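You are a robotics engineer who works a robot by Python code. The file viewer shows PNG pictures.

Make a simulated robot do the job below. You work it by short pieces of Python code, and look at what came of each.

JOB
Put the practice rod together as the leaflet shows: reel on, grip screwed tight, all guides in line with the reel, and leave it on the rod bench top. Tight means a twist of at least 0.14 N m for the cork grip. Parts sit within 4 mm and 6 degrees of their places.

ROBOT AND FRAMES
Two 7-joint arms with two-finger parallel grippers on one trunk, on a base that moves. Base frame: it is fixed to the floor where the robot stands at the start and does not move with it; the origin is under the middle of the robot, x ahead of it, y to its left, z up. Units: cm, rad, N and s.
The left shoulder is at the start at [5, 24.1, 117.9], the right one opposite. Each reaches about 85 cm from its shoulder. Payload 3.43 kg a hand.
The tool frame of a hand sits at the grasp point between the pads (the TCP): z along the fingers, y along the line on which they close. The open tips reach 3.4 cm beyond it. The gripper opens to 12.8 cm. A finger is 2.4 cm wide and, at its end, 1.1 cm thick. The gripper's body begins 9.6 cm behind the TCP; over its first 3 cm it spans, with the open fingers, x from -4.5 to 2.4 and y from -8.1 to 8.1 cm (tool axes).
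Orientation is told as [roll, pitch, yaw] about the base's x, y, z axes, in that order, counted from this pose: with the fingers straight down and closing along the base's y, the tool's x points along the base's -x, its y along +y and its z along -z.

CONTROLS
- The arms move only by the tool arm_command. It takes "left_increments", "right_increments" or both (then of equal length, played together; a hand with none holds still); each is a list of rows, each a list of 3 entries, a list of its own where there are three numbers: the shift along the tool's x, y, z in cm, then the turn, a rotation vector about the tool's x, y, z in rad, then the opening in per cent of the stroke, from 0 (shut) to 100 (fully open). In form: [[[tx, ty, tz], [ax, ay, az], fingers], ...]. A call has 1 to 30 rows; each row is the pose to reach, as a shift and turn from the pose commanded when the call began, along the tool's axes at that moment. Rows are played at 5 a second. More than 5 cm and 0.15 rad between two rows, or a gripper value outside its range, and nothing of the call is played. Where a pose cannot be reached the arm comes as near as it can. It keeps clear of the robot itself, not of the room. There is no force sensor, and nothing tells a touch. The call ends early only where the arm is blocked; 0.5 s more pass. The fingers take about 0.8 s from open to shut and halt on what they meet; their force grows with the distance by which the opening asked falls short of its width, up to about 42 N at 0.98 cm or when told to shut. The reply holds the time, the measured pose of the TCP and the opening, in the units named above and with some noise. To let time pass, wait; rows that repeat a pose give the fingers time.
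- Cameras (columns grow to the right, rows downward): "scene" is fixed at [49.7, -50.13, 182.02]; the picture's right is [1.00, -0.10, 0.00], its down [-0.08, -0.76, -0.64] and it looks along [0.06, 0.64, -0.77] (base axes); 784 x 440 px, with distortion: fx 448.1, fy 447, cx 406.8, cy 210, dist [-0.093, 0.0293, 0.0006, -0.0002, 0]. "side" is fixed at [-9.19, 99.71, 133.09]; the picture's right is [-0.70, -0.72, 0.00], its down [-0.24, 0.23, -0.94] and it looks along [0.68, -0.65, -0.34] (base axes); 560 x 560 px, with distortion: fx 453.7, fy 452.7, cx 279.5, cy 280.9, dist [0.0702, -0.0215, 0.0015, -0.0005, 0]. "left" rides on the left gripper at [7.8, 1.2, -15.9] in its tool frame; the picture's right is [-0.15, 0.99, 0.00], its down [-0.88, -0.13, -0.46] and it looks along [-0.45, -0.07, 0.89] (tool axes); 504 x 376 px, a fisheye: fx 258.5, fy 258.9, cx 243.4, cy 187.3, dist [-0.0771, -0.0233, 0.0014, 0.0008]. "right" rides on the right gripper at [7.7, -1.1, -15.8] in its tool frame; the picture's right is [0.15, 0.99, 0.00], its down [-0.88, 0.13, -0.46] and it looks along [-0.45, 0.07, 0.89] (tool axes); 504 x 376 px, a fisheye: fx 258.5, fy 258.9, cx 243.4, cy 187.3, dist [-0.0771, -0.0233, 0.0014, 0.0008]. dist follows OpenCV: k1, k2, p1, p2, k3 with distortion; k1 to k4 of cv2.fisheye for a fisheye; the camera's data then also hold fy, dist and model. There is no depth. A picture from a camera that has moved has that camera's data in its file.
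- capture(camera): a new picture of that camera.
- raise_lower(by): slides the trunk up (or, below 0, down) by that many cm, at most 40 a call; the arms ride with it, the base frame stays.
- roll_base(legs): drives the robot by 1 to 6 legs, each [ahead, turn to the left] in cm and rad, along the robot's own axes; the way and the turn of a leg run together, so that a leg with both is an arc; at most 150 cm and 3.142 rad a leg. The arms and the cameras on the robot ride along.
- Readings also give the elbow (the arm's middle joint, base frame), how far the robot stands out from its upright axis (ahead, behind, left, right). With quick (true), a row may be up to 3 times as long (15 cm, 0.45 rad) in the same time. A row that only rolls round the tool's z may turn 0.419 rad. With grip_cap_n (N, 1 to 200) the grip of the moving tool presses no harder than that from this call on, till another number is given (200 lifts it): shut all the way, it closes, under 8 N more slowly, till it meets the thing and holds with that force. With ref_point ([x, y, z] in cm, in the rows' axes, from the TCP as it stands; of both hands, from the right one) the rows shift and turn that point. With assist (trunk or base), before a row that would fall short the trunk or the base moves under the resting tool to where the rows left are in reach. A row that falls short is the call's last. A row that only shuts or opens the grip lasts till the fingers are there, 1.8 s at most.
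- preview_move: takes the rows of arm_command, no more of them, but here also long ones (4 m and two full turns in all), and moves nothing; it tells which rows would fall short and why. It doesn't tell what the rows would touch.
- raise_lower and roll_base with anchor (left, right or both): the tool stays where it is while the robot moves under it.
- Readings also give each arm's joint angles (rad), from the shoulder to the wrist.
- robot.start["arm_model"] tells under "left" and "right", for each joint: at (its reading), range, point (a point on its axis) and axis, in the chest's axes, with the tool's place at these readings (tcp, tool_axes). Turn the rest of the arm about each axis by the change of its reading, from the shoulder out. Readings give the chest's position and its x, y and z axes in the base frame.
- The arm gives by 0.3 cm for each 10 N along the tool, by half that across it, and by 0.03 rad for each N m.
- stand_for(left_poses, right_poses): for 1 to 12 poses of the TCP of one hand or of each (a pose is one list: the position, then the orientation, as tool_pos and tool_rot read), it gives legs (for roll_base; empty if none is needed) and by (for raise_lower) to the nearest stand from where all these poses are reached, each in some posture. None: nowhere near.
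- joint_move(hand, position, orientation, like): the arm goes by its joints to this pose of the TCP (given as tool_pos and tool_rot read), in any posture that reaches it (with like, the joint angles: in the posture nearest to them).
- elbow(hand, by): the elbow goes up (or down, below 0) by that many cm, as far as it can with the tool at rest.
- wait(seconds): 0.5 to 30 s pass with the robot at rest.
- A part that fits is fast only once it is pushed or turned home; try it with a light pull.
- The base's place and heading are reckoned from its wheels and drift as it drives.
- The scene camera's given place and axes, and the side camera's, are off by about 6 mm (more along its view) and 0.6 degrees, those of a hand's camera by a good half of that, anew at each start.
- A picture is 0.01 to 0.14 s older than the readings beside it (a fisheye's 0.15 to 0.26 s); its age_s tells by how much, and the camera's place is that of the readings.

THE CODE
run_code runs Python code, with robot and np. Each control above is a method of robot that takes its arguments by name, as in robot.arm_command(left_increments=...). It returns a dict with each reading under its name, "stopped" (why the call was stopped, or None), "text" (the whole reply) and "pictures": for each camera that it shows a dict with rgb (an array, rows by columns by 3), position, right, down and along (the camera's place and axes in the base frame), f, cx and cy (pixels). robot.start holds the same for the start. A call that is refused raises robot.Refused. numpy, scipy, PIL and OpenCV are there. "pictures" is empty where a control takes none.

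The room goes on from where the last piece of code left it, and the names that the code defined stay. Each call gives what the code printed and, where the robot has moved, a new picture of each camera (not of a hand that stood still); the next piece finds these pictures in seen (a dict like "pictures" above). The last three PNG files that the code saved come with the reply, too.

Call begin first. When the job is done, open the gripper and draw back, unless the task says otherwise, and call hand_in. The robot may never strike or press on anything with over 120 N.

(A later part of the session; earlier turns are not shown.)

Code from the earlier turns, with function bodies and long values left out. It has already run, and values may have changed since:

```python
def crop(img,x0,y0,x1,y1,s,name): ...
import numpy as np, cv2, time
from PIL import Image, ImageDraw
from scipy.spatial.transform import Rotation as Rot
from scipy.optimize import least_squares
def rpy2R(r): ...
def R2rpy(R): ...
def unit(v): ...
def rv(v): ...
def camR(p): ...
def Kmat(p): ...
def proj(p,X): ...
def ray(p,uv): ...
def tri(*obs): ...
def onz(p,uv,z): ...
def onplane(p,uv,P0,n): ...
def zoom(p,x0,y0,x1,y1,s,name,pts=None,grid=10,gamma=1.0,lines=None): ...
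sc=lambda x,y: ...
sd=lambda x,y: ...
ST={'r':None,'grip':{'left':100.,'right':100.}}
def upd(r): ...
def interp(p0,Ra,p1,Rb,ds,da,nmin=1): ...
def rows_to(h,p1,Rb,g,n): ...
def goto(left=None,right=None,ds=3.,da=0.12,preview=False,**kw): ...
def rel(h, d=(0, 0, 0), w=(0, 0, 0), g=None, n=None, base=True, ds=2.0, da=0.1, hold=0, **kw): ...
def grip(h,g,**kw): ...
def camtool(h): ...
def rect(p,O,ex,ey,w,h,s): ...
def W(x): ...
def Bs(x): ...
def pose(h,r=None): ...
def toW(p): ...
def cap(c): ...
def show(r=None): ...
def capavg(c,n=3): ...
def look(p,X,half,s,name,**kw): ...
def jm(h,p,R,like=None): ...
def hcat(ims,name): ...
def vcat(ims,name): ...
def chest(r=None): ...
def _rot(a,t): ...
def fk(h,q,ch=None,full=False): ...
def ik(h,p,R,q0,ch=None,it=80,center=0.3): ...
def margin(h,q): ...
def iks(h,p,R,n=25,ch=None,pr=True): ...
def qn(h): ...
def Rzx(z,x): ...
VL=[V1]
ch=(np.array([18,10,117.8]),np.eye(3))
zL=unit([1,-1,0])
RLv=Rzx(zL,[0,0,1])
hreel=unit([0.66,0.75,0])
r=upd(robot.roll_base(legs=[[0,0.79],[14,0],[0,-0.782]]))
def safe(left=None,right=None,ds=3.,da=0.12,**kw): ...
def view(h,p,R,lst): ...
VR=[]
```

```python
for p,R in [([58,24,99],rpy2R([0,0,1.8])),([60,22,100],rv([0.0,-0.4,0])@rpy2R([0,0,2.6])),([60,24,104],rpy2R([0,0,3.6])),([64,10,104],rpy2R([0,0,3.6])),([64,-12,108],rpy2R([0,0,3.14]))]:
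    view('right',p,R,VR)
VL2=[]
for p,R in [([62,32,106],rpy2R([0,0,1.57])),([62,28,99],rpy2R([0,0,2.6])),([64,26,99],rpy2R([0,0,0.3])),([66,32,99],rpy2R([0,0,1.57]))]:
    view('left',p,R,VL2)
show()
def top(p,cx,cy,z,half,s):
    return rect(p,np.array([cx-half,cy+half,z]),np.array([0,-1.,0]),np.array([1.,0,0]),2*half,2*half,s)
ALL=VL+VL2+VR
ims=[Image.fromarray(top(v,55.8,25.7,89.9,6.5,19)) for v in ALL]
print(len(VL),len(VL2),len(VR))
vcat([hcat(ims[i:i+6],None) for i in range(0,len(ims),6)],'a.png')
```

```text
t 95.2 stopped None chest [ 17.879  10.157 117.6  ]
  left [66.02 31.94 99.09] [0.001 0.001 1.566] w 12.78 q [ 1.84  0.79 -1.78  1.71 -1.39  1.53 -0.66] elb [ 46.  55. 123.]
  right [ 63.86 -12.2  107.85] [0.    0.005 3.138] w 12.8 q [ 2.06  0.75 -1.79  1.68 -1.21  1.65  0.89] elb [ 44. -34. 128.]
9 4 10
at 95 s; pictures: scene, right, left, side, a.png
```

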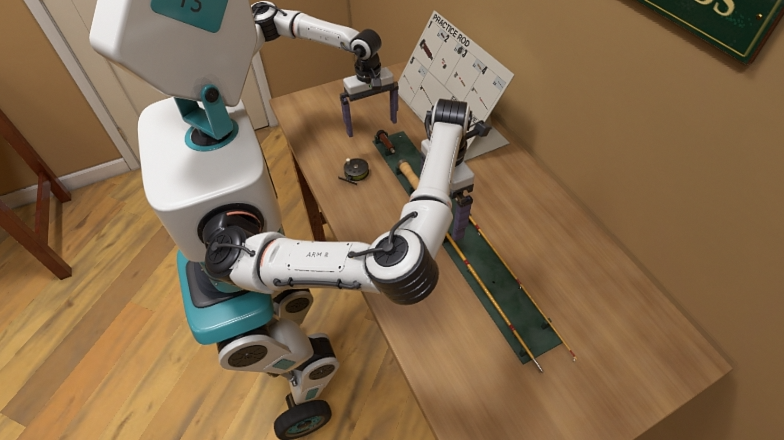

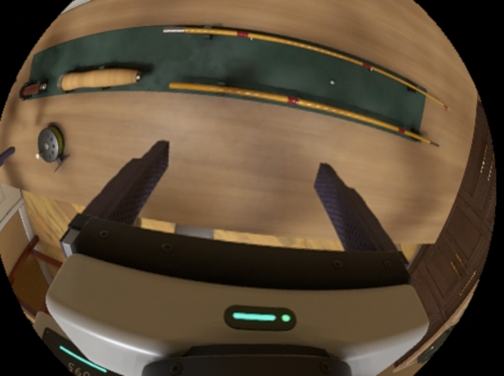

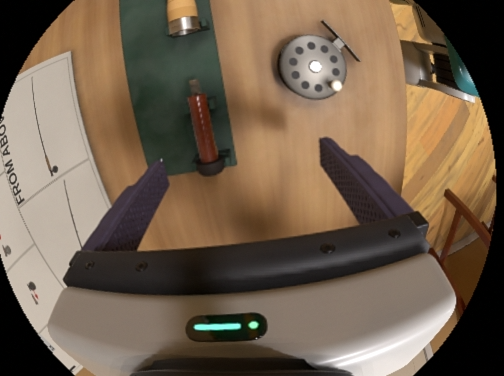

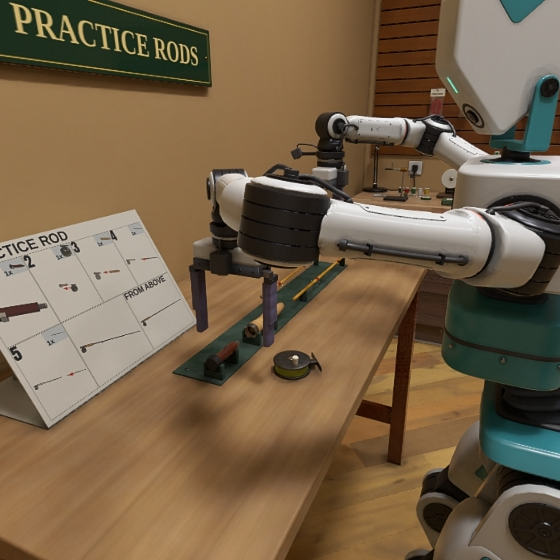

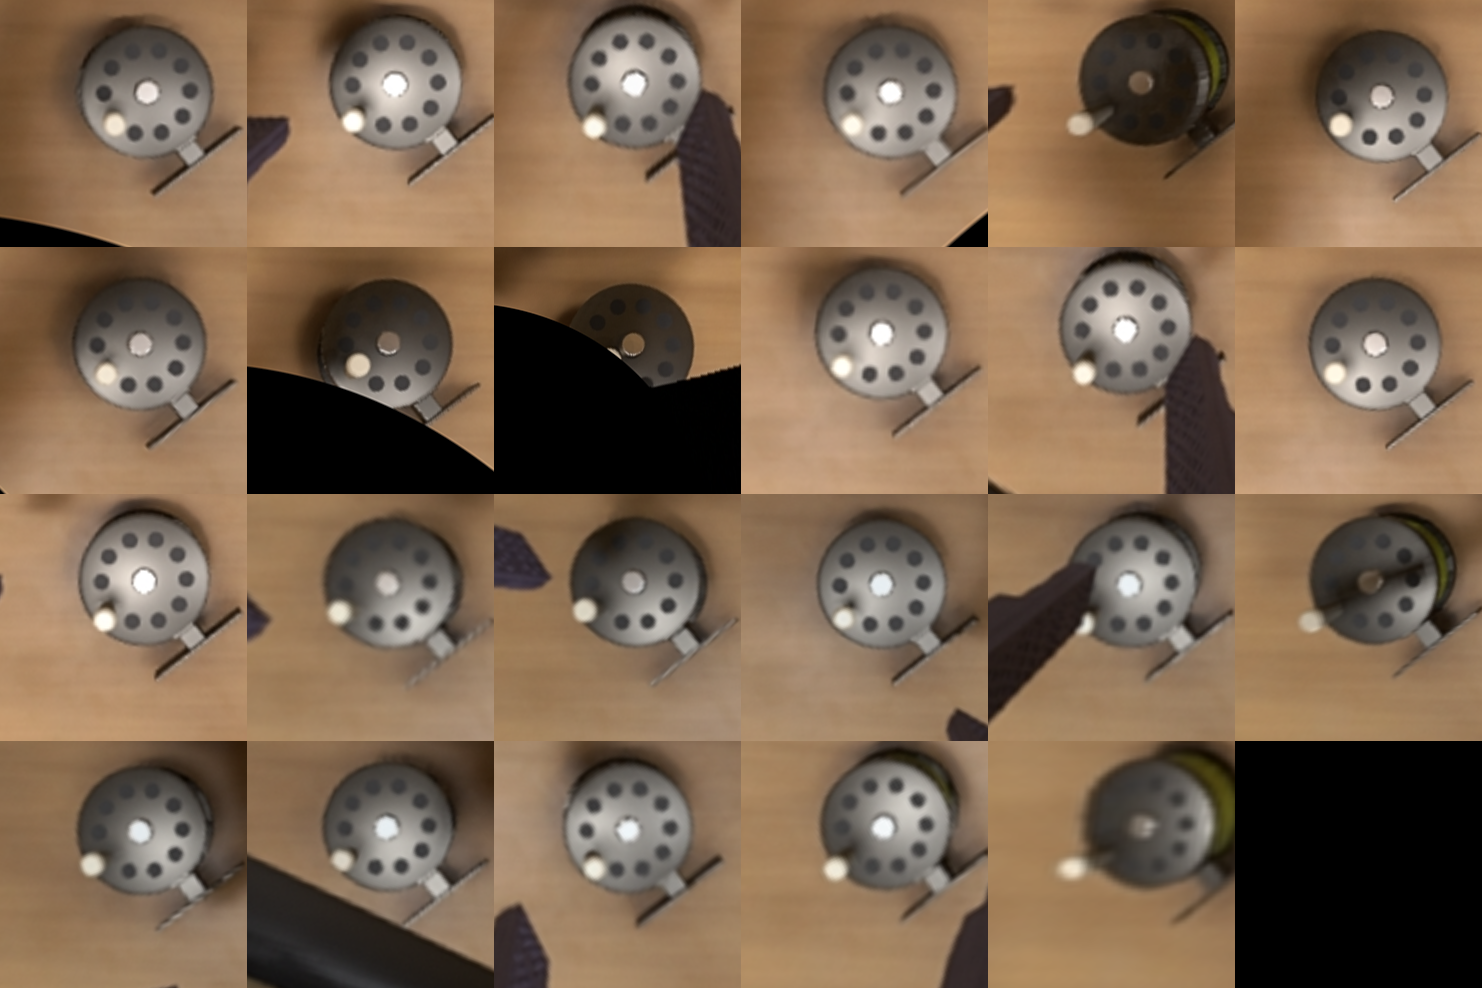

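```python
def top2w(cx,cy,z,half,s,u,v): return np.array([cx+half-v/s,cy+half-u/s,z])
def subpix(res):
    _,m,_,(x,y)=cv2.minMaxLoc(res)
    if 0<x<res.shape[1]-1 and 0<y<res.shape[0]-1:
        dx=(res[y,x-1]-res[y,x+1])/(2*(res[y,x-1]-2*m+res[y,x+1])-1e-12); dy=(res[y-1,x]-res[y+1,x])/(2*(res[y-1,x]-2*m+res[y+1,x])-1e-12)
        return x+dx,y+dy,m
    return x,y,-1
def findf(v,X,kind,half=2.2,s=30):
    im=top(v,X[0],X[1],X[2],half,s).astype(np.float32)
    n=int(0.95*s); yy,xx=np.mgrid[-n:n+1,-n:n+1]/s
    if kind[0]=='disc':
        g=im[...,0]*0.5+im[...,1]*0.25+im[...,2]*0.25; T=np.clip((kind[1]-np.hypot(xx,yy))*8+.5,0,1)
    else:
        g=(im[...,1]-im[...,0])/(im[...,1]+im[...,0]+1); T=np.clip(xx*kind[1]*8+.5,0,1)*np.clip(yy*kind[2]*8+.5,0,1)
    res=cv2.matchTemplate(g,T.astype(np.float32),cv2.TM_CCOEFF_NORMED)
    x,y,m=subpix(res)
    Xw=top2w(X[0],X[1],X[2],half,s,x+n,y+n)
    o=im.astype(np.uint8).copy(); cv2.circle(o,(int(round(x+n)),int(round(y+n))),3,(255,0,255),1)
    return proj(v,Xw)[0],m,o
print(W([49.28,57.76,87.55]),W([59.48,61.67,87.6]))
FE={'hub':([57.7,24.5,90.1],('disc',0.6)),'knob':([56.0,26.4,92.0],('disc',0.56)),'c1':([67.6,35.2,87.5],('c',1,-1)),'c2':([78.6,35.2,87.5],('c',1,1))}
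OBS={}; rows=[]
for n,(X,k) in FE.items():
    ims=[]
    for i,v in enumerate(ALL):
        uv,m,o=findf(v,X,k); OBS[n,i]=(uv,m); cv2.putText(o,'%d %.2f'%(i,m),(2,12),0,0.45,(0,255,255)); ims.append(Image.fromarray(o))
    rows+=[hcat(ims[:12],None),hcat(ims[12:],None)]
vcat(rows,'a.png')
```

```text
[66.958 35.797 87.55 ] [77.881 35.715 87.6  ]
at 95 s; pictures: a.png
```

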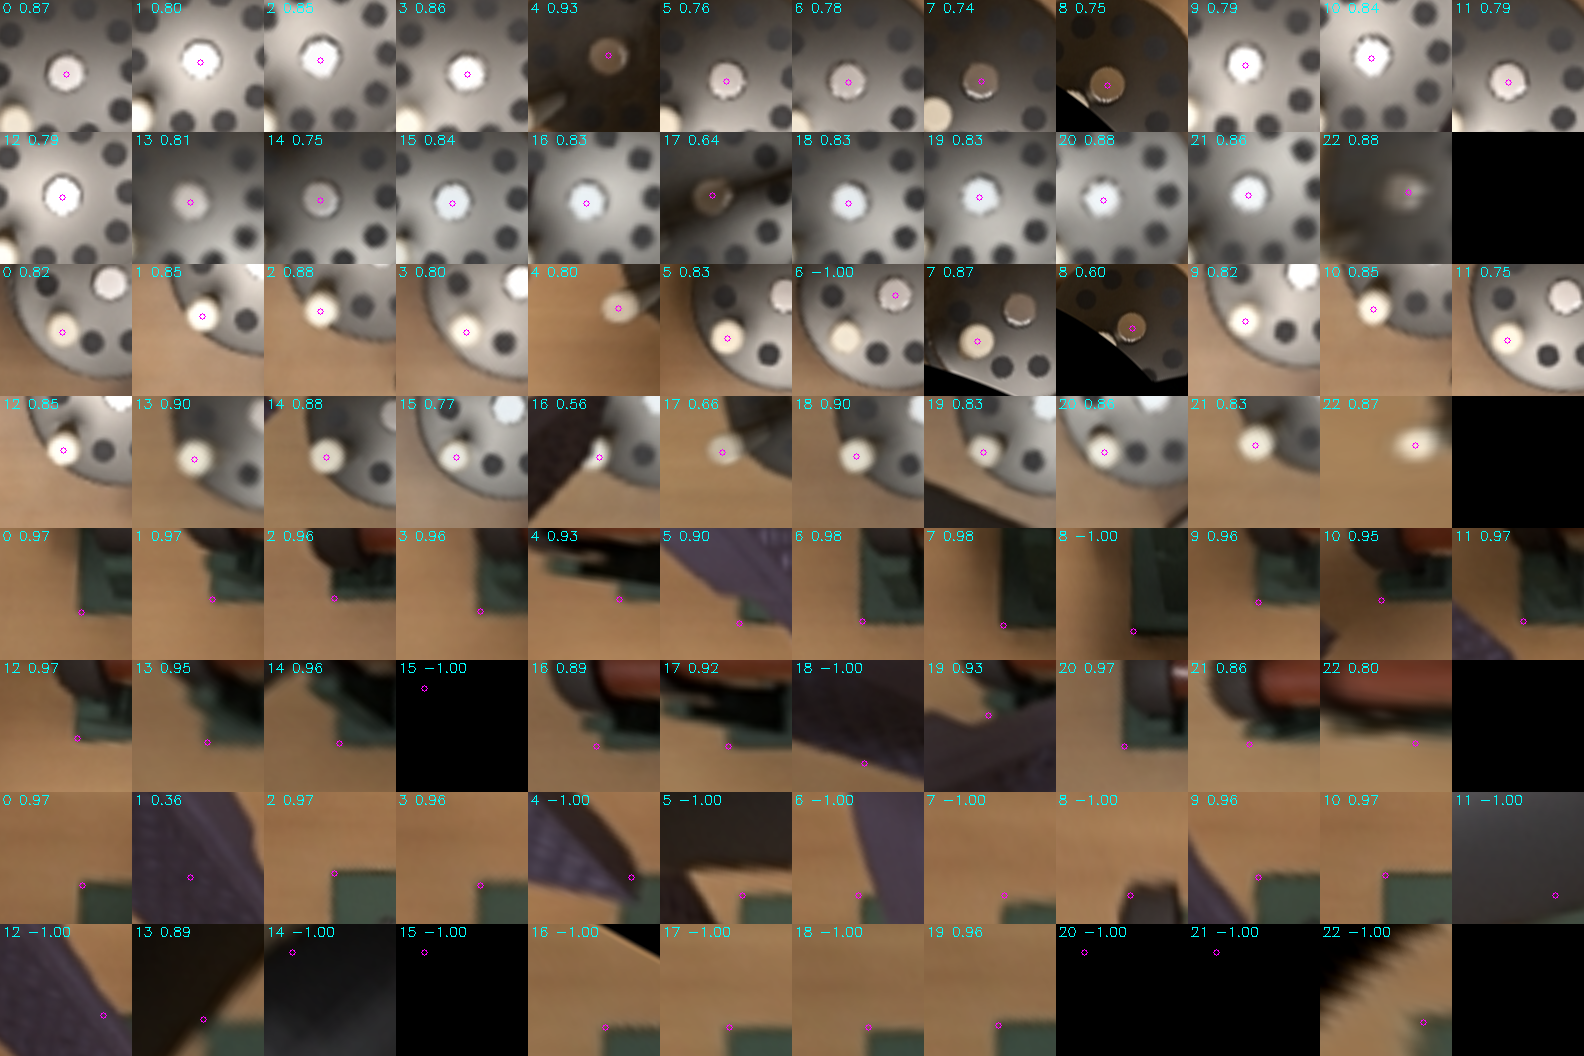

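```python
FE['c1']=([67.2,34.7,87.5],('c',1,-1)); FE['c2']=([77.7,34.7,87.5],('c',1,1)); FE['screw']=([76.3,33.2,87.6],('disc',0.25))
rows=[]
for n in ('c1','c2','screw'):
    X,k=FE[n]; ims=[]
    for i,v in enumerate(ALL):
        uv,m,o=findf(v,X,k,half=2.2 if n!='screw' else 1.7); OBS[n,i]=(uv,m); cv2.putText(o,'%d %.2f'%(i,m),(2,12),0,0.45,(0,255,255)); ims.append(Image.fromarray(o))
    rows+=[hcat(ims[:12],None),hcat(ims[12:],None)]
vcat(rows,'a.png')
use={'hub':[i for i in range(22) if i!=17],'knob':[i for i in range(22) if i not in(6,8,16,17)],'c1':[0,1,2,3,6,7,8,9,10,11,12,13,14,16,17,20,21],'c2':[0,2,3,6,7,9,10,16,17,18,19]}
hand=['left']*13+['right']*10
def corr(v,x,base=None):
    p=dict(v); R=camR(v); pos=v['position']+R@x[:3]; R=R@rv(x[3:6])
    if base is not None:
        Rb=rv([0,0,base[2]]); pos=Rb@(pos-[60,25,0])+[60,25,0]+np.r_[base[:2],0]; R=Rb@R
    p['position']=pos; p['right'],p['down'],p['along']=R.T; return p
names=list(use)
def resid(x,pr=False):
    out=[]
    for j,n in enumerate(names):
        X=x[15+3*j:18+3*j]; e=[]
        for i in use[n]:
            p=corr(ALL[i],x[:6] if hand[i]=='left' else x[6:12],x[12:15] if i<9 else None)
            e.append(proj(p,X)[0]-OBS[n,i][0])
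        if pr: print(n,X,dict(zip(use[n],np.round(e,1).tolist())))
        out+=list(np.ravel(e)/0.6)
    out+=list(x[:3]/0.3)+list(x[3:6]/0.006)+list(x[6:9]/0.3)+list(x[9:12]/0.006)
    return np.array(out)
x0=np.r_[np.zeros(15),np.ravel([FE[n][0] for n in names])]
sol=least_squares(resid,x0,loss='soft_l1'); x=sol.x; print(x[:6],x[6:12],x[12:15]); resid(x,True)
print(np.sqrt(np.diag(np.linalg.inv(sol.jac.T@sol.jac))))
```

```text
[0.043 0.297 0.116 0.002 0.006 0.005] [-0.118 -0.022 -0.783 -0.006  0.005 -0.001] [-0.106  0.301 -0.001]
hub [57.45  25.047 89.731] {0: [0.9, -1.6], 1: [-0.0, -0.6], 2: [-0.2, -1.7], 3: [-0.5, 0.7], 4: [1.1, 0.4], 5: [0.4, 0.1], 6: [0.0, 0.5], 7: [-0.9, -0.2], 8: [-0.1, -0.3], 9: [-0.1, -0.6], 10: [-0.1, -0.2], 11: [-0.8, 0.2], 12: [-0.3, 0.9], 13: [-0.1, 0.2], 14: [0.4, -0.6], 15: [-0.0, -0.2], 16: [-0.2, -0.4], 18: [-0.0, 0.5], 19: [-0.4, 0.6], 20: [0.2, 0.4], 21: [0.2, 0.3]}
knob [55.944 27.004 91.233] {0: [0.8, -1.0], 1: [0.3, -0.4], 2: [0.1, -1.6], 3: [-0.7, 1.1], 4: [0.3, -0.1], 5: [0.6, 0.1], 7: [-0.8, -0.2], 9: [0.1, -0.5], 10: [-0.0, -0.0], 11: [-1.1, 0.4], 12: [-0.2, 0.8], 13: [-0.3, 0.0], 14: [0.0, -0.4], 15: [-0.0, -0.9], 18: [-0.2, 0.8], 19: [-0.2, 0.3], 20: [0.0, 0.2], 21: [0.1, 0.3]}
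c1 [67.065 35.397 87.314] {0: [1.0, -2.0], 1: [0.9, -0.2], 2: [-0.5, -0.2], 3: [0.0, 0.4], 6: [-0.2, 0.1], 7: [0.6, 0.6], 8: [-0.4, 1.1], 9: [0.4, -0.1], 10: [0.0, -0.1], 11: [-0.2, 0.2], 12: [-0.1, 1.5], 13: [0.4, -0.4], 14: [0.3, -1.0], 16: [1.2, -0.1], 17: [-0.3, -0.1], 20: [-0.0, -0.0], 21: [2.5, 0.4]}
c2 [77.722 35.328 87.274] {0: [0.9, -2.4], 2: [0.1, -0.2], 3: [0.0, 0.1], 6: [-1.2, 0.6], 7: [0.1, 0.6], 9: [0.2, -0.4], 10: [-0.2, 0.4], 16: [-0.1, -0.3], 17: [-0.2, -0.6], 18: [-0.2, 0.2], 19: [-0.1, 0.3]}
[0.071 0.094 0.07  0.003 0.002 0.003 0.103 0.123 0.103 0.004 0.003 0.002 0.03  0.032 0.003 0.026 0.03  0.082 0.03  0.037 0.083 0.042 0.056 0.109 0.097 0.095
 0.168]
at 95 s; pictures: a.png
```

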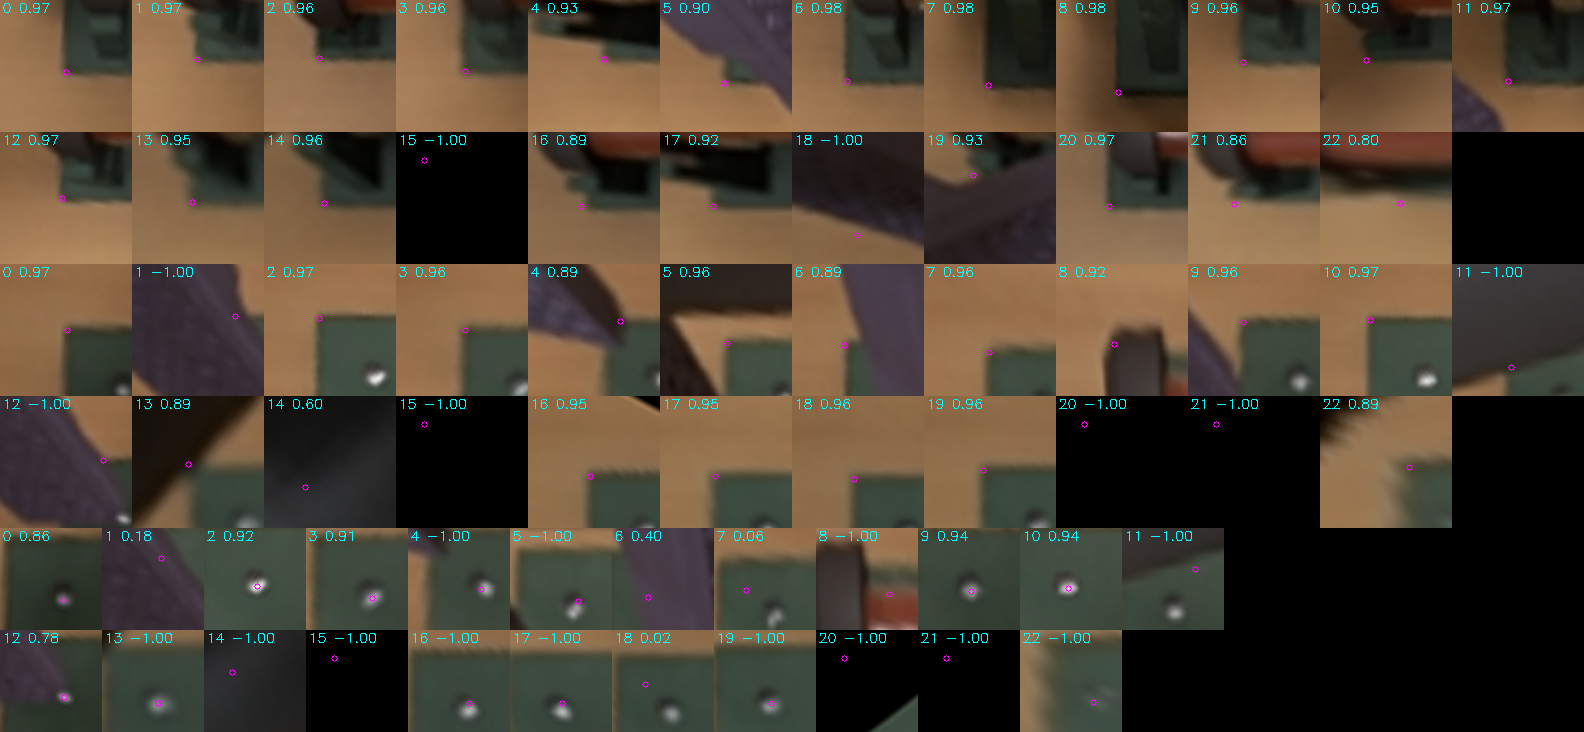

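```python
CAL={'left':x[:6].copy(),'right':x[6:12].copy()}; BASE0=x[12:15].copy()
def tipsproj(v,h):
    p0,Ra=v['poses'][h]; c=corr(v,CAL[h])
    return proj(c,[p0+Ra@np.array([a,b,z]) for a in(-1.2,1.2) for b in(-6.39,6.39) for z in (3.4,0)])
vl=VL2[2]; vr=VR[-1]
vcat([hcat([zoom(v,125,125,195,200,10,None,pts=tipsproj(v,h),gamma=0.7),zoom(v,295,125,365,200,10,None,pts=tipsproj(v,h),gamma=0.7)],None) for v,h in((vl,'left'),(vr,'right'))],'a.png')
```

```text
at 95 s; pictures: a.png
```

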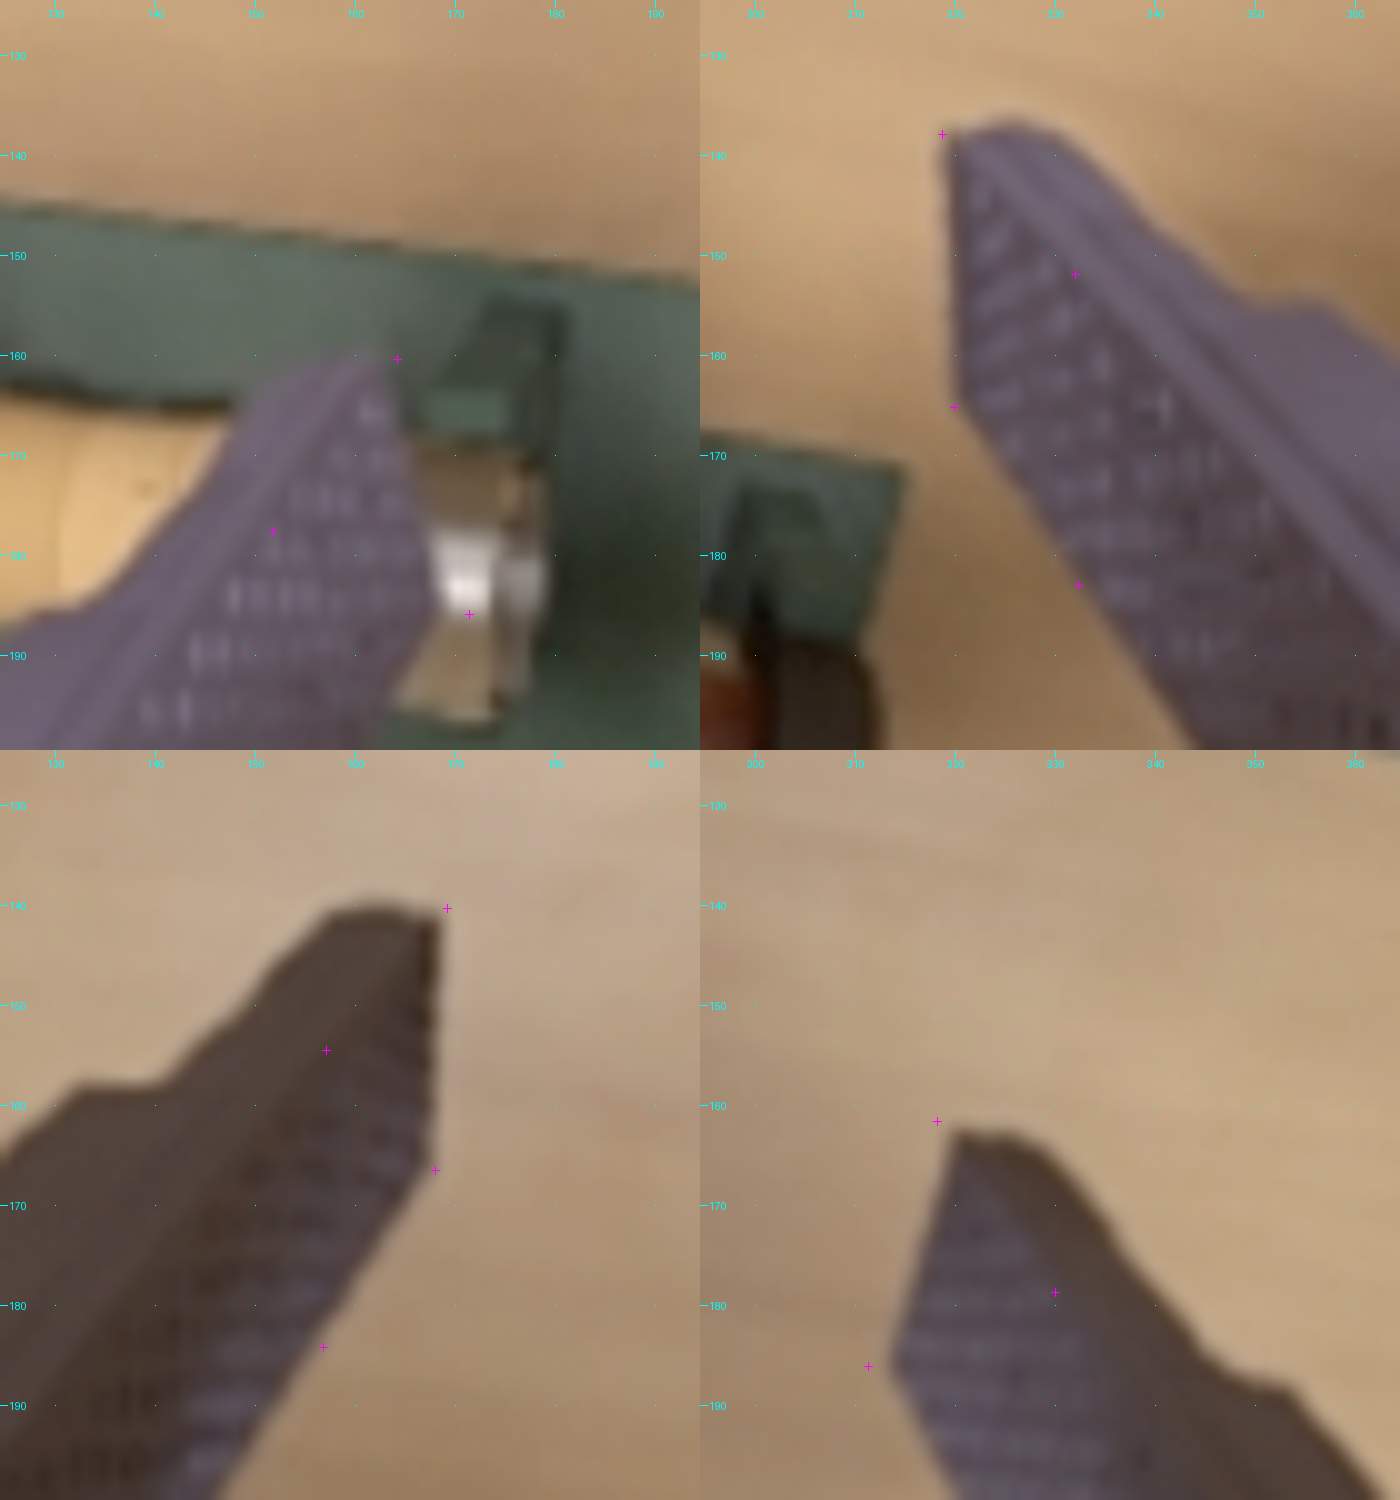

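```python
FT={'left':{(1,-1):(162.0,160.0),(-1,-1):(168.8,185.5),(1,1):(318.5,137.3),(-1,1):(319.8,165)},'right':{(1,-1):(168.6,140.8),(-1,-1):(167.8,166.5),(1,1):(319.8,162.3),(-1,1):(313.3,186)}}
# nominal camera in tool frame (mean over views)
NOM={}
for h,vs in(('left',VL[1:]+VL2),('right',VR)):
    ts=[];Rs=[]
    for v in vs:
        p0,Ra=v['poses'][h]; ts.append(Ra.T@(v['position']-p0)); Rs.append(Ra.T@camR(v))
    Rm=Rot.from_matrix(Rs).mean().as_matrix(); print(h,np.mean(ts,0),np.std(ts,0),Rm.T)
    d={k:vs[0][k] for k in('f','fy','cx','cy','dist','model')}; d['position']=np.mean(ts,0); d['right'],d['down'],d['along']=Rm.T; NOM[h]=d
nv=22
def resid2(x,pr=False):
    out=[]; pv=x[30:].reshape(nv,3)
    cams=[]
    for i in range(nv):
        p=corr(ALL[i],x[:6] if hand[i]=='left' else x[6:12],x[12:15] if i<9 else None); p['position']=p['position']+pv[i]; cams.append(p)
    for j,n in enumerate(names):
        X=x[15+3*j:18+3*j]; e=[proj(cams[i],X)[0]-OBS[n,i][0] for i in use[n]]
        if pr: print(n,X,np.std(e))
        out+=list(np.ravel(e)/0.35)
    for h,xx in(('left',x[:6]),('right',x[6:12])):
        c=corr(NOM[h],xx); e=[proj(c,[a*x[27],b*x[28],x[29]])[0]-uv for (a,b),uv in FT[h].items()]
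        if pr: print(h,np.round(e,1).tolist())
        out+=list(np.ravel(e)/0.4)
    out+=list(x[:3]/0.4)+list(x[3:6]/0.006)+list(x[6:9]/0.4)+list(x[9:12]/0.006)+list(pv.ravel()/0.07)+[(x[27]-1.2)/0.05,(x[28]-6.4)/0.1,(x[29]-3.4)/0.05]
    return np.array(out)
sol=least_squares(resid2,np.r_[x[:27],1.2,6.4,3.4,np.zeros(nv*3)],loss='soft_l1'); x2=sol.x; print(x2[:6],x2[6:12],x2[12:15],x2[27:30]); resid2(x2,True); print(x2[30:].reshape(nv,3).std(0))
CAL={'left':x2[:6].copy(),'right':x2[6:12].copy()}
CAM=[]
for i in range(nv):
    p=corr(ALL[i],CAL[hand[i]],x2[12:15] if i<9 else None); p['position']=p['position']+x2[30+3*i:33+3*i]; CAM.append(p)
TC={h:corr(NOM[h],CAL[h]) for h in CAL}
def rview(p,O,ex,ey,w,h,s,name=None,gamma=0.7,lab=(0,0),step=1):
    # O = centre of the patch
    ex=np.array(ex,float);ey=np.array(ey,float);O=np.array(O,float)
    a=rect(p,O-ex*w/2-ey*h/2,ex,ey,w,h,s); a=(255*(a/255.)**gamma).astype(np.uint8); im=Image.fromarray(a); d=ImageDraw.Draw(im)
    u0=O@ex; v0=O@ey
    for u in np.arange(np.ceil((u0-w/2)/step)*step,u0+w/2,step):
        X=(u-u0+w/2)*s; d.line([X,0,X,6],fill=(0,255,255)); d.text((X-8,7),'%g'%u,fill=(0,255,255))
        for v in np.arange(np.ceil((v0-h/2)/step)*step,v0+h/2,step):
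            Y=(v0+h/2-v)*s; d.rectangle([X-0.5,Y-0.5,X+0.5,Y+0.5],fill=(0,255,255))
    for v in np.arange(np.ceil((v0-h/2)/step)*step,v0+h/2,step):
        Y=(v0+h/2-v)*s; d.text((2,Y-5),'%g'%v,fill=(0,255,255))
    if name: im.save(name)
    return im
vcat([hcat([rview(CAM[i],[69.5,29.5,90.2],[0,-1,0],[1,0,0],14,5,55) for i in pr],None) for pr in((0,1),(2,12),(7,8),(16,18))],'a.png')
```

```text
left [  7.769   1.156 -15.843] [0.084 0.063 0.129] [[-0.146  0.989  0.   ]
 [-0.881 -0.13  -0.455]
 [-0.45  -0.067  0.89 ]]
right [  7.703  -1.107 -15.801] [0.067 0.063 0.107] [[ 0.146  0.989  0.001]
 [-0.88   0.131 -0.456]
 [-0.451  0.066  0.89 ]]
[0.11  0.33  0.08  0.001 0.004 0.002] [-0.137  0.112 -0.813 -0.002  0.005  0.   ] [-0.112  0.322  0.001] [1.186 6.477 3.403]
hub [57.458 25.06  89.79 ] 0.15857534958360556
knob [55.933 27.023 91.266] 0.17901748795542835
c1 [67.107 35.437 87.247] 0.5671208139287941
c2 [77.836 35.427 87.201] 0.2662659015499371
left [[-0.1, 0.2], [0.2, -0.1], [0.0, 0.5], [-0.1, -0.2]]
right [[0.1, -0.1], [-0.2, 0.1], [0.1, -0.4], [-0.2, 0.2]]
[0.063 0.052 0.047]
at 95 s; pictures: a.png
```

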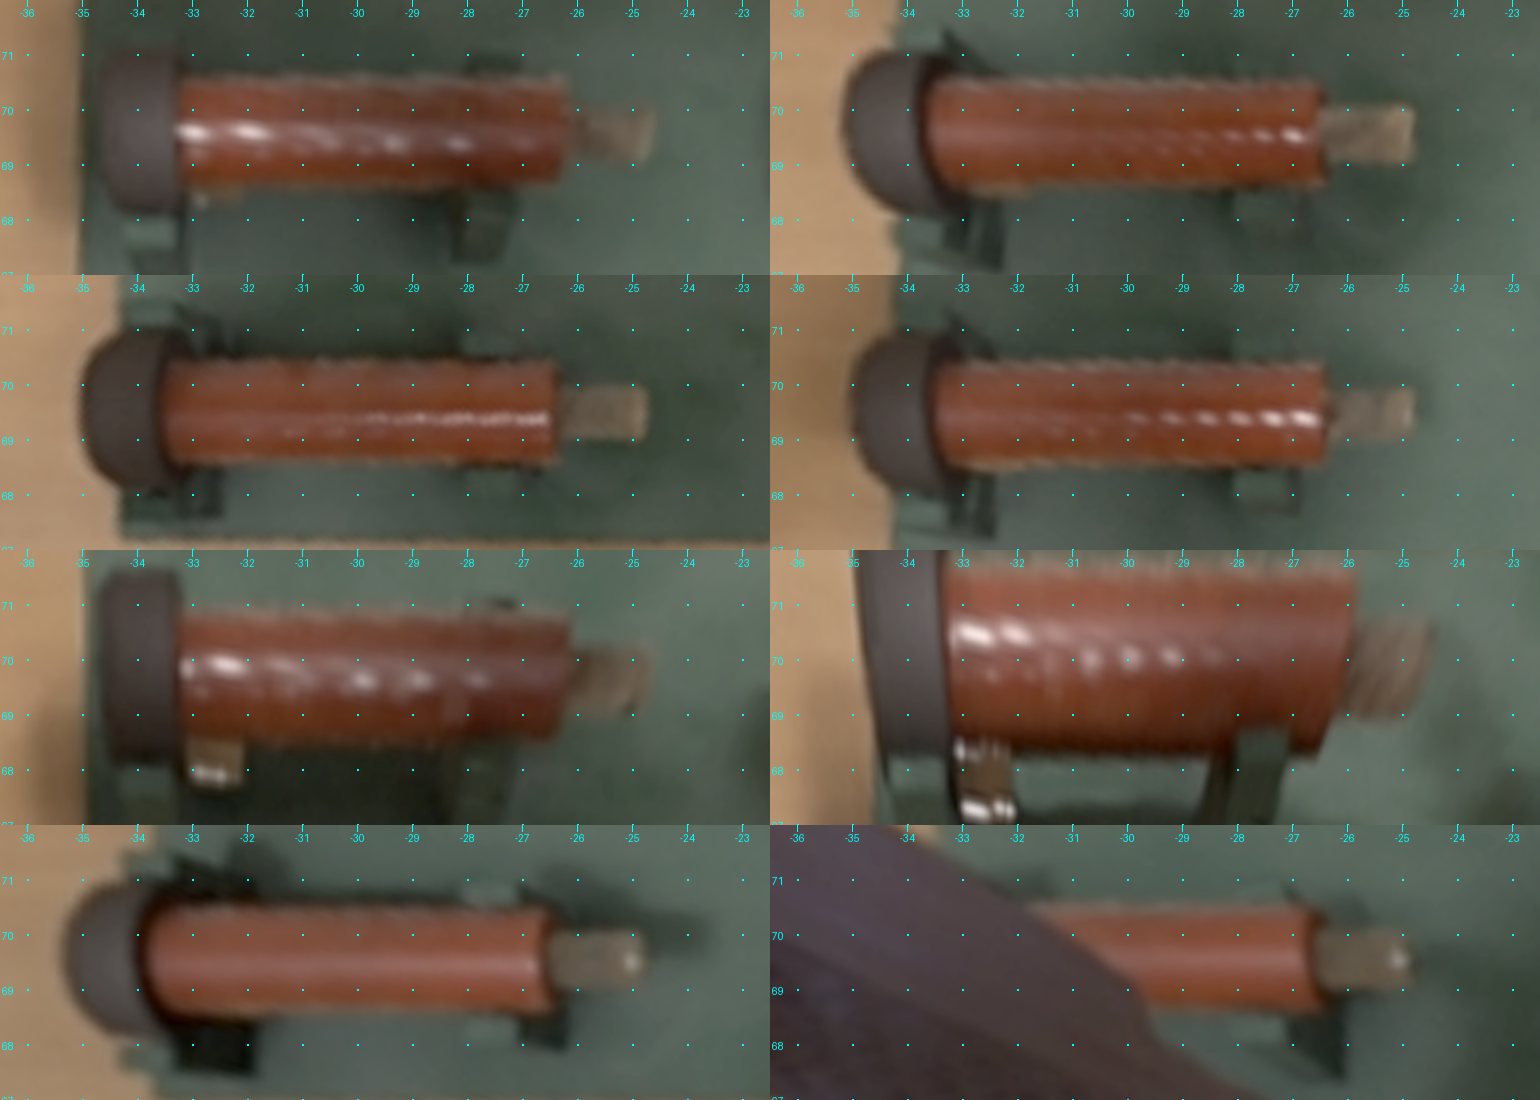

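```python
RC=np.array([57.46,25.06,88.3])
ang=np.radians(52); hr=np.array([np.cos(ang),np.sin(ang),0]); ar=np.cross([0,0,1],hr)
def rv2(p,O,ex,ey,w,h,s,off=(0,0),gamma=0.7,step=1):
    q=dict(p); q['position']=p['position']-np.array(O)
    return rview(q,np.array(ex)*off[0]+np.array(ey)*off[1],ex,ey,w,h,s,gamma=gamma,step=step)
for i in range(22): print(i,((CAM[i]['position']-RC)@np.array([ar,hr,[0,0,1]]).T).round(1),end='; ')
vcat([hcat([rv2(CAM[i],RC,ar,-hr,9,6,56,off=(0,3.5)) for i in pr],None) for pr in((0,1,5),(6,7,11),(4,14,17),(12,15,20))],'a.png')
vcat([hcat([rview(CAM[i],[69.5,11,90.4],[0,-1,0],[1,0,0],22,5,35) for i in pr],None) for pr in((3,16),(13,14),(7,8),(21,15),(1,2))],'b.png')
```

```text
0 [ 2.4  5.7 29.1]; 1 [-5.4  1.3 26.6]; 2 [-8.9  6.  27.9]; 3 [-1.4  2.1 35.8]; 4 [-14.2  -6.5  21.1]; 5 [-0.  -1.7 26.4]; 6 [ 2.7  3.2 26.7]; 7 [ 8.3  1.5 21.9]; 8 [ 8.4  1.4 12.6]; 9 [-2.9  1.5 33.7]; 10 [-9.6  4.9 26.6]; 11 [ 0.5 -0.8 26.7]; 12 [-6.   4.1 26.6]; 13 [-6.7 -9.4 36.4]; 14 [-4.4 -7.7 26.9]; 15 [-2.6  2.4 27.6]; 16 [-11.4  -0.8  29.4]; 17 [-13.2  -7.2  21.5]; 18 [-8.  -4.7 27.3]; 19 [-5.9 -2.9 29.7]; 20 [-5.   8.3 32.1]; 21 [-17.   -0.1  32.3];
at 95 s; pictures: a.png, b.png
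```

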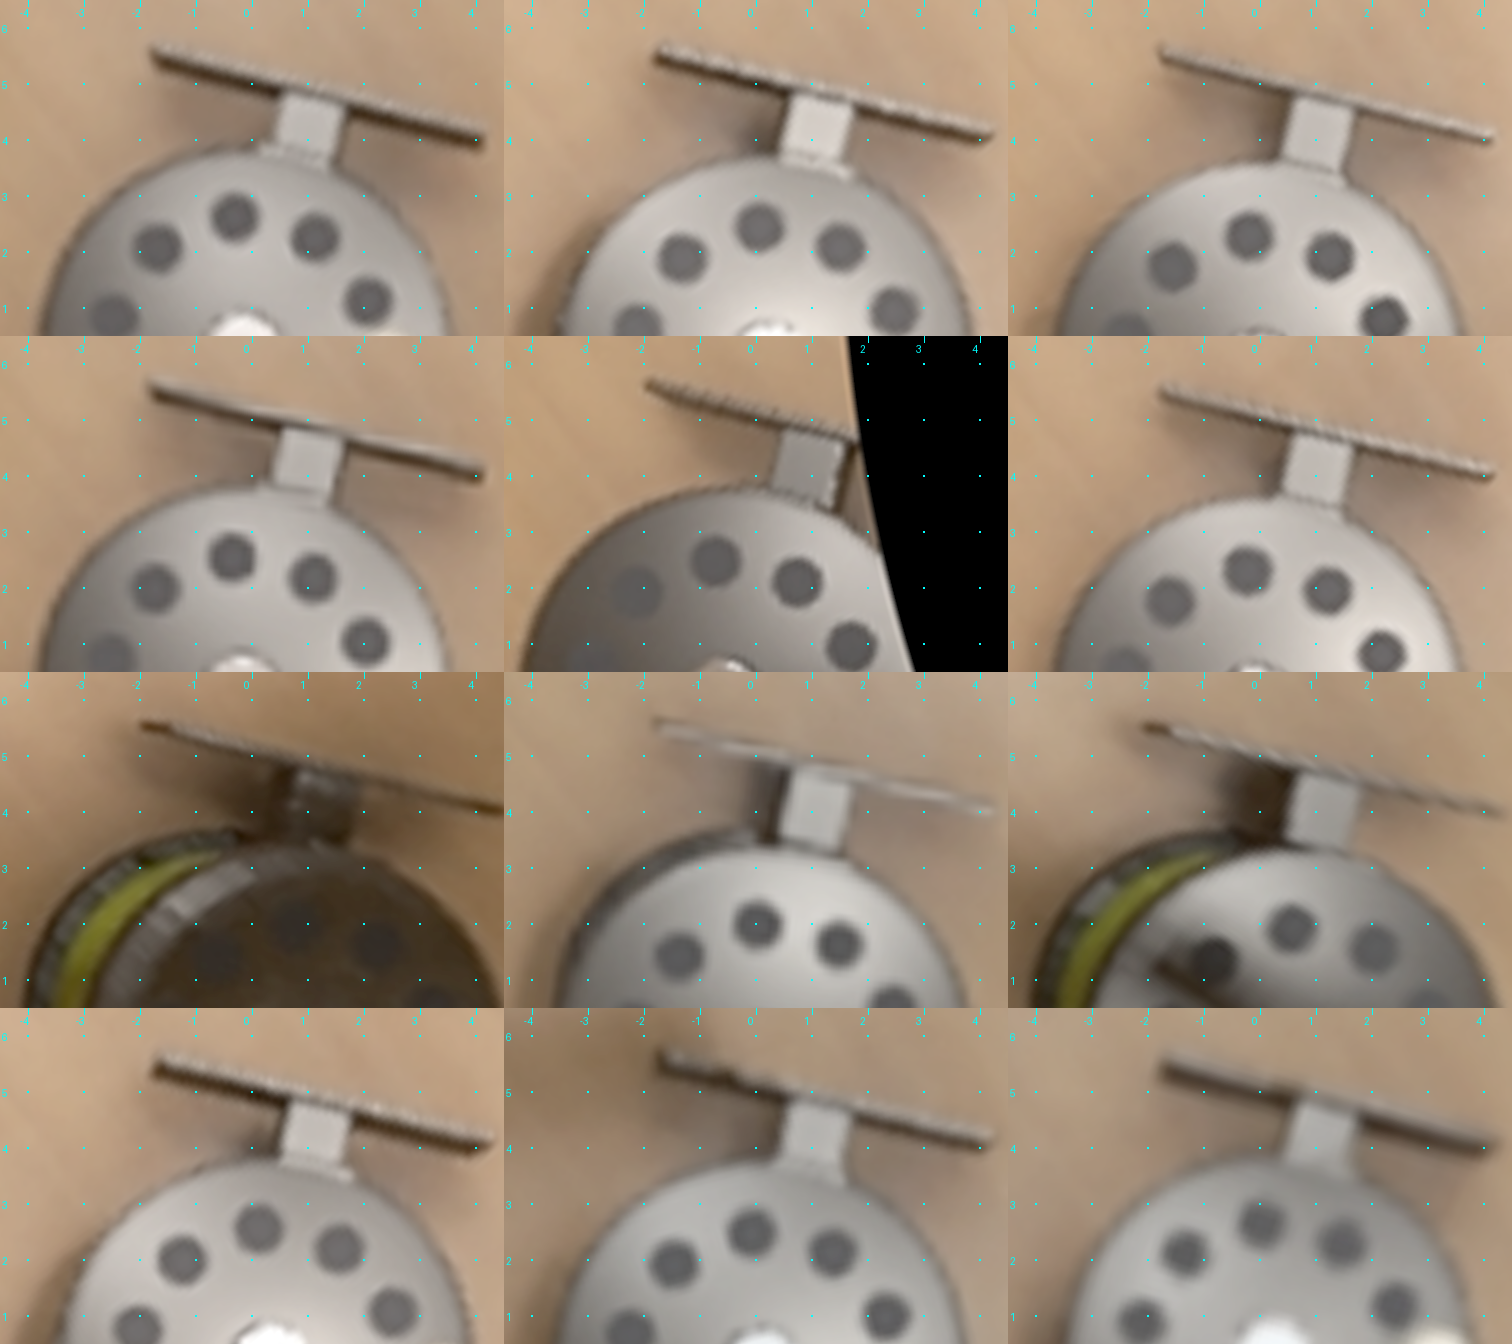

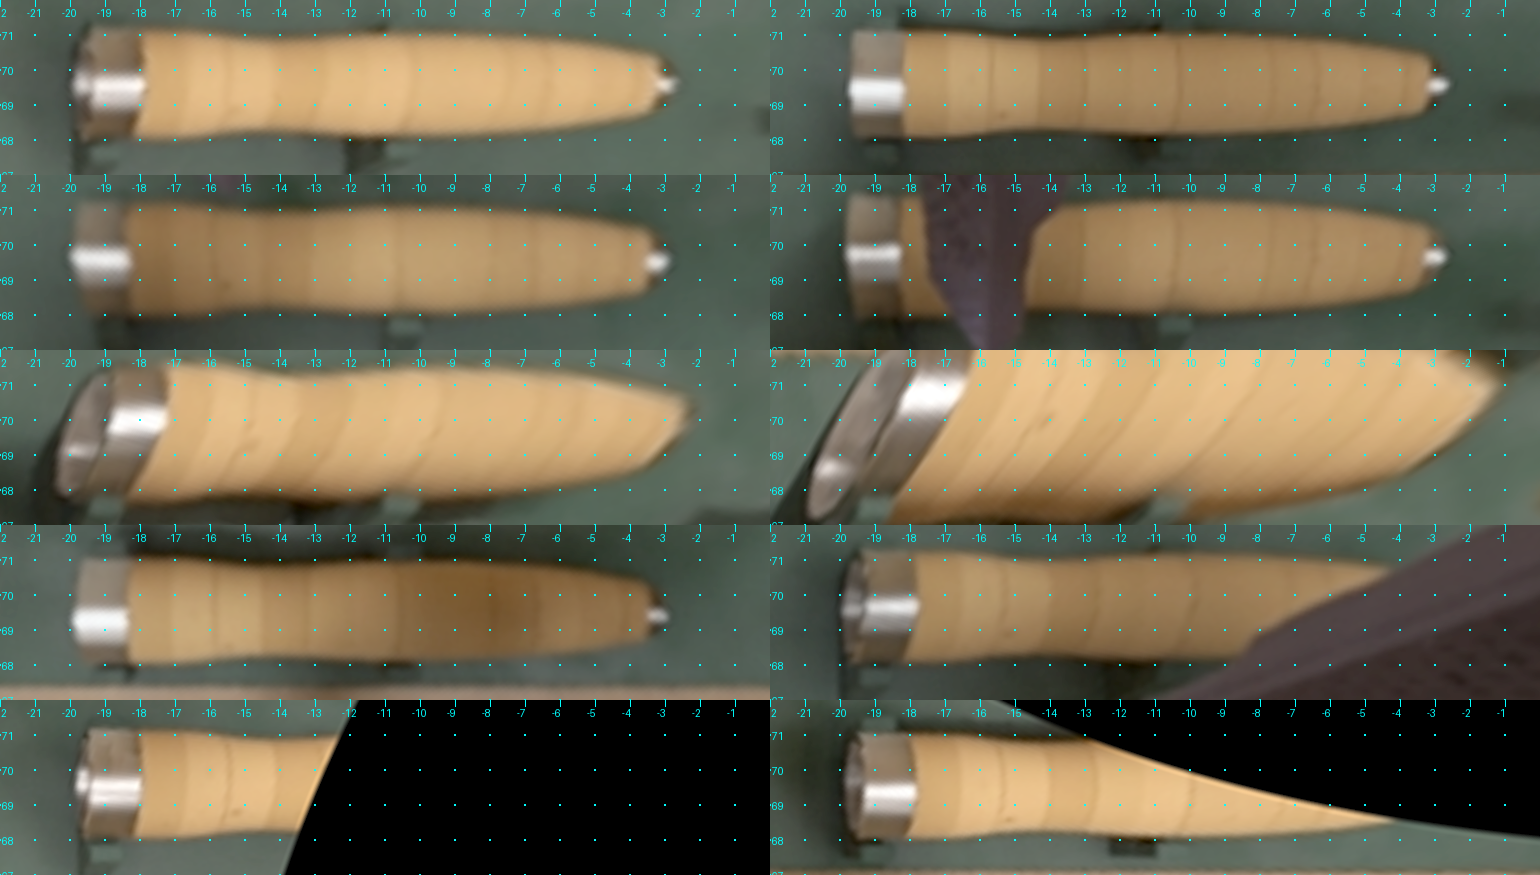

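```python
xs=[]
for i in range(10):
    r=upd(robot.wait(seconds=0.5)); p,R=pose('left'); xs.append(np.r_[p,R2rpy(R),fk('left',qn('left'),(np.array([18,10,117.7]),np.eye(3)))[0],chest()[0]])
print(np.array(xs)); print(np.std(xs,0))
print(np.array([cap('left')['position'] for i in range(5)]))
```

```text
[[ 66.004  31.939  99.09    0.001   0.001   1.567  65.708  32.663  99.1    17.879  10.157 117.6  ]
 [ 66.014  31.935  99.09    0.001   0.001   1.567  65.708  32.663  99.1    17.879  10.157 117.6  ]
 [ 66.014  31.935  99.09    0.001   0.001   1.567  65.708  32.663  99.1    17.879  10.157 117.6  ]
 [ 66.014  31.935  99.09    0.001   0.001   1.567  65.708  32.663  99.1    17.879  10.157 117.6  ]
 [ 66.014  31.935  99.09    0.001   0.001   1.567  65.708  32.663  99.1    17.879  10.157 117.6  ]
 [ 66.014  31.935  99.09    0.001   0.001   1.567  65.708  32.663  99.1    17.879  10.157 117.6  ]
 [ 66.014  31.935  99.09    0.001   0.001   1.567  65.708  32.663  99.1    17.879  10.157 117.6  ]
 [ 66.014  31.935  99.09    0.001   0.001   1.567  65.708  32.663  99.1    17.879  10.157 117.6  ]
 [ 66.014  31.935  99.09    0.001   0.001   1.567  65.708  32.663  99.1    17.879  10.157 117.6  ]
 [ 66.014  31.935  99.09    0.001   0.001   1.567  65.708  32.663  99.1    17.879  10.157 117.6  ]]
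[0.003 0.001 0.    0.    0.    0.    0.    0.    0.    0.    0.    0.   ]
[[ 64.7    24.115 114.72 ]
 [ 64.7    24.115 114.72 ]
 [ 64.7    24.115 114.72 ]
 [ 64.7    24.115 114.72 ]
 [ 64.7    24.115 114.72 ]]
at 100 s; pictures: scene, side
```

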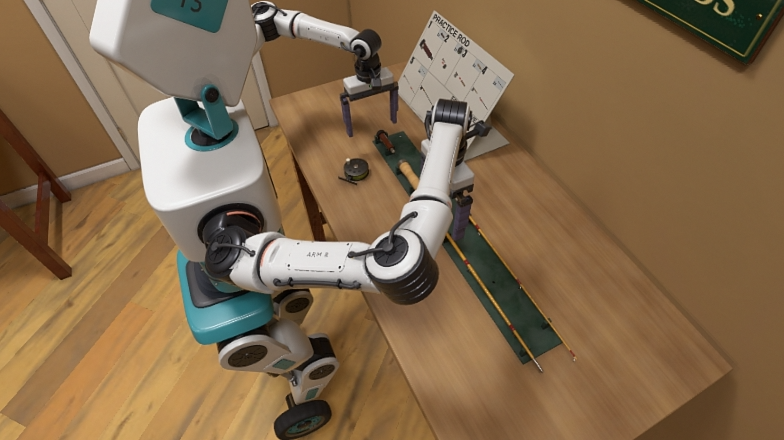

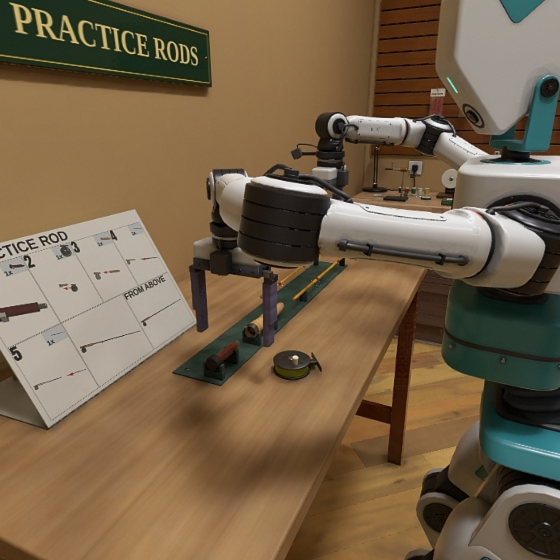

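```python
def hcam(h,n=2):
    v=capavg(h,n); c=corr(v,CAL[h]); p0,Ra=v['poses'][h]
    pos2=p0+Ra@TC[h]['position']; R2=Ra@camR(TC[h])
    R=Rot.from_matrix([camR(c),R2]).mean().as_matrix(); c['position']=(c['position']+pos2)/2; c['right'],c['down'],c['along']=R.T
    Rt=R@camR(TC[h]).T; c['tool']=(c['position']-Rt@TC[h]['position'],Rt); c['hand']=h
    return c
def intool(c,h=None):
    # the same picture with the camera given in a tool frame
    d=dict(c)
    if h is None or h==c.get('hand'):
        for k in('position','right','down','along'): d[k]=TC[c['hand']][k]
    else:
        p0,Ra=c['poses'][h] if isinstance(h,str) else h
        d['position']=Ra.T@(c['position']-p0)
        for k in('right','down','along'): d[k]=Ra.T@c[k]
    return d
def gw(w): return 100*w/12.8
RLd=rpy2R([0,0,np.pi/2])
safe(left=([69.53,30.2,96.5],RLd,gw(4.5)))
upd(robot.wait(seconds=0.5)); show()
c=hcam('left'); print(c['tool'][0])
rview(c,[69.5,29.5,90.47],[0,-1,0],[1,0,0],16,9,70,'a.png')
```

```text
t 101.7 stopped None chest [ 17.879  10.157 117.6  ]
  left [69.45 30.19 96.48] [0.001 0.004 1.566] w 4.52 q [ 1.77  0.68 -1.78  1.55 -1.41  1.49 -0.71] elb [ 48.  52. 122.]
  right [ 63.86 -12.2  107.85] [0.    0.005 3.138] w 12.8 q [ 2.06  0.75 -1.79  1.68 -1.21  1.65  0.89] elb [ 44. -34. 128.]
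[69.497 30.2   96.443]
at 102 s; pictures: scene, left, side, a.png
```

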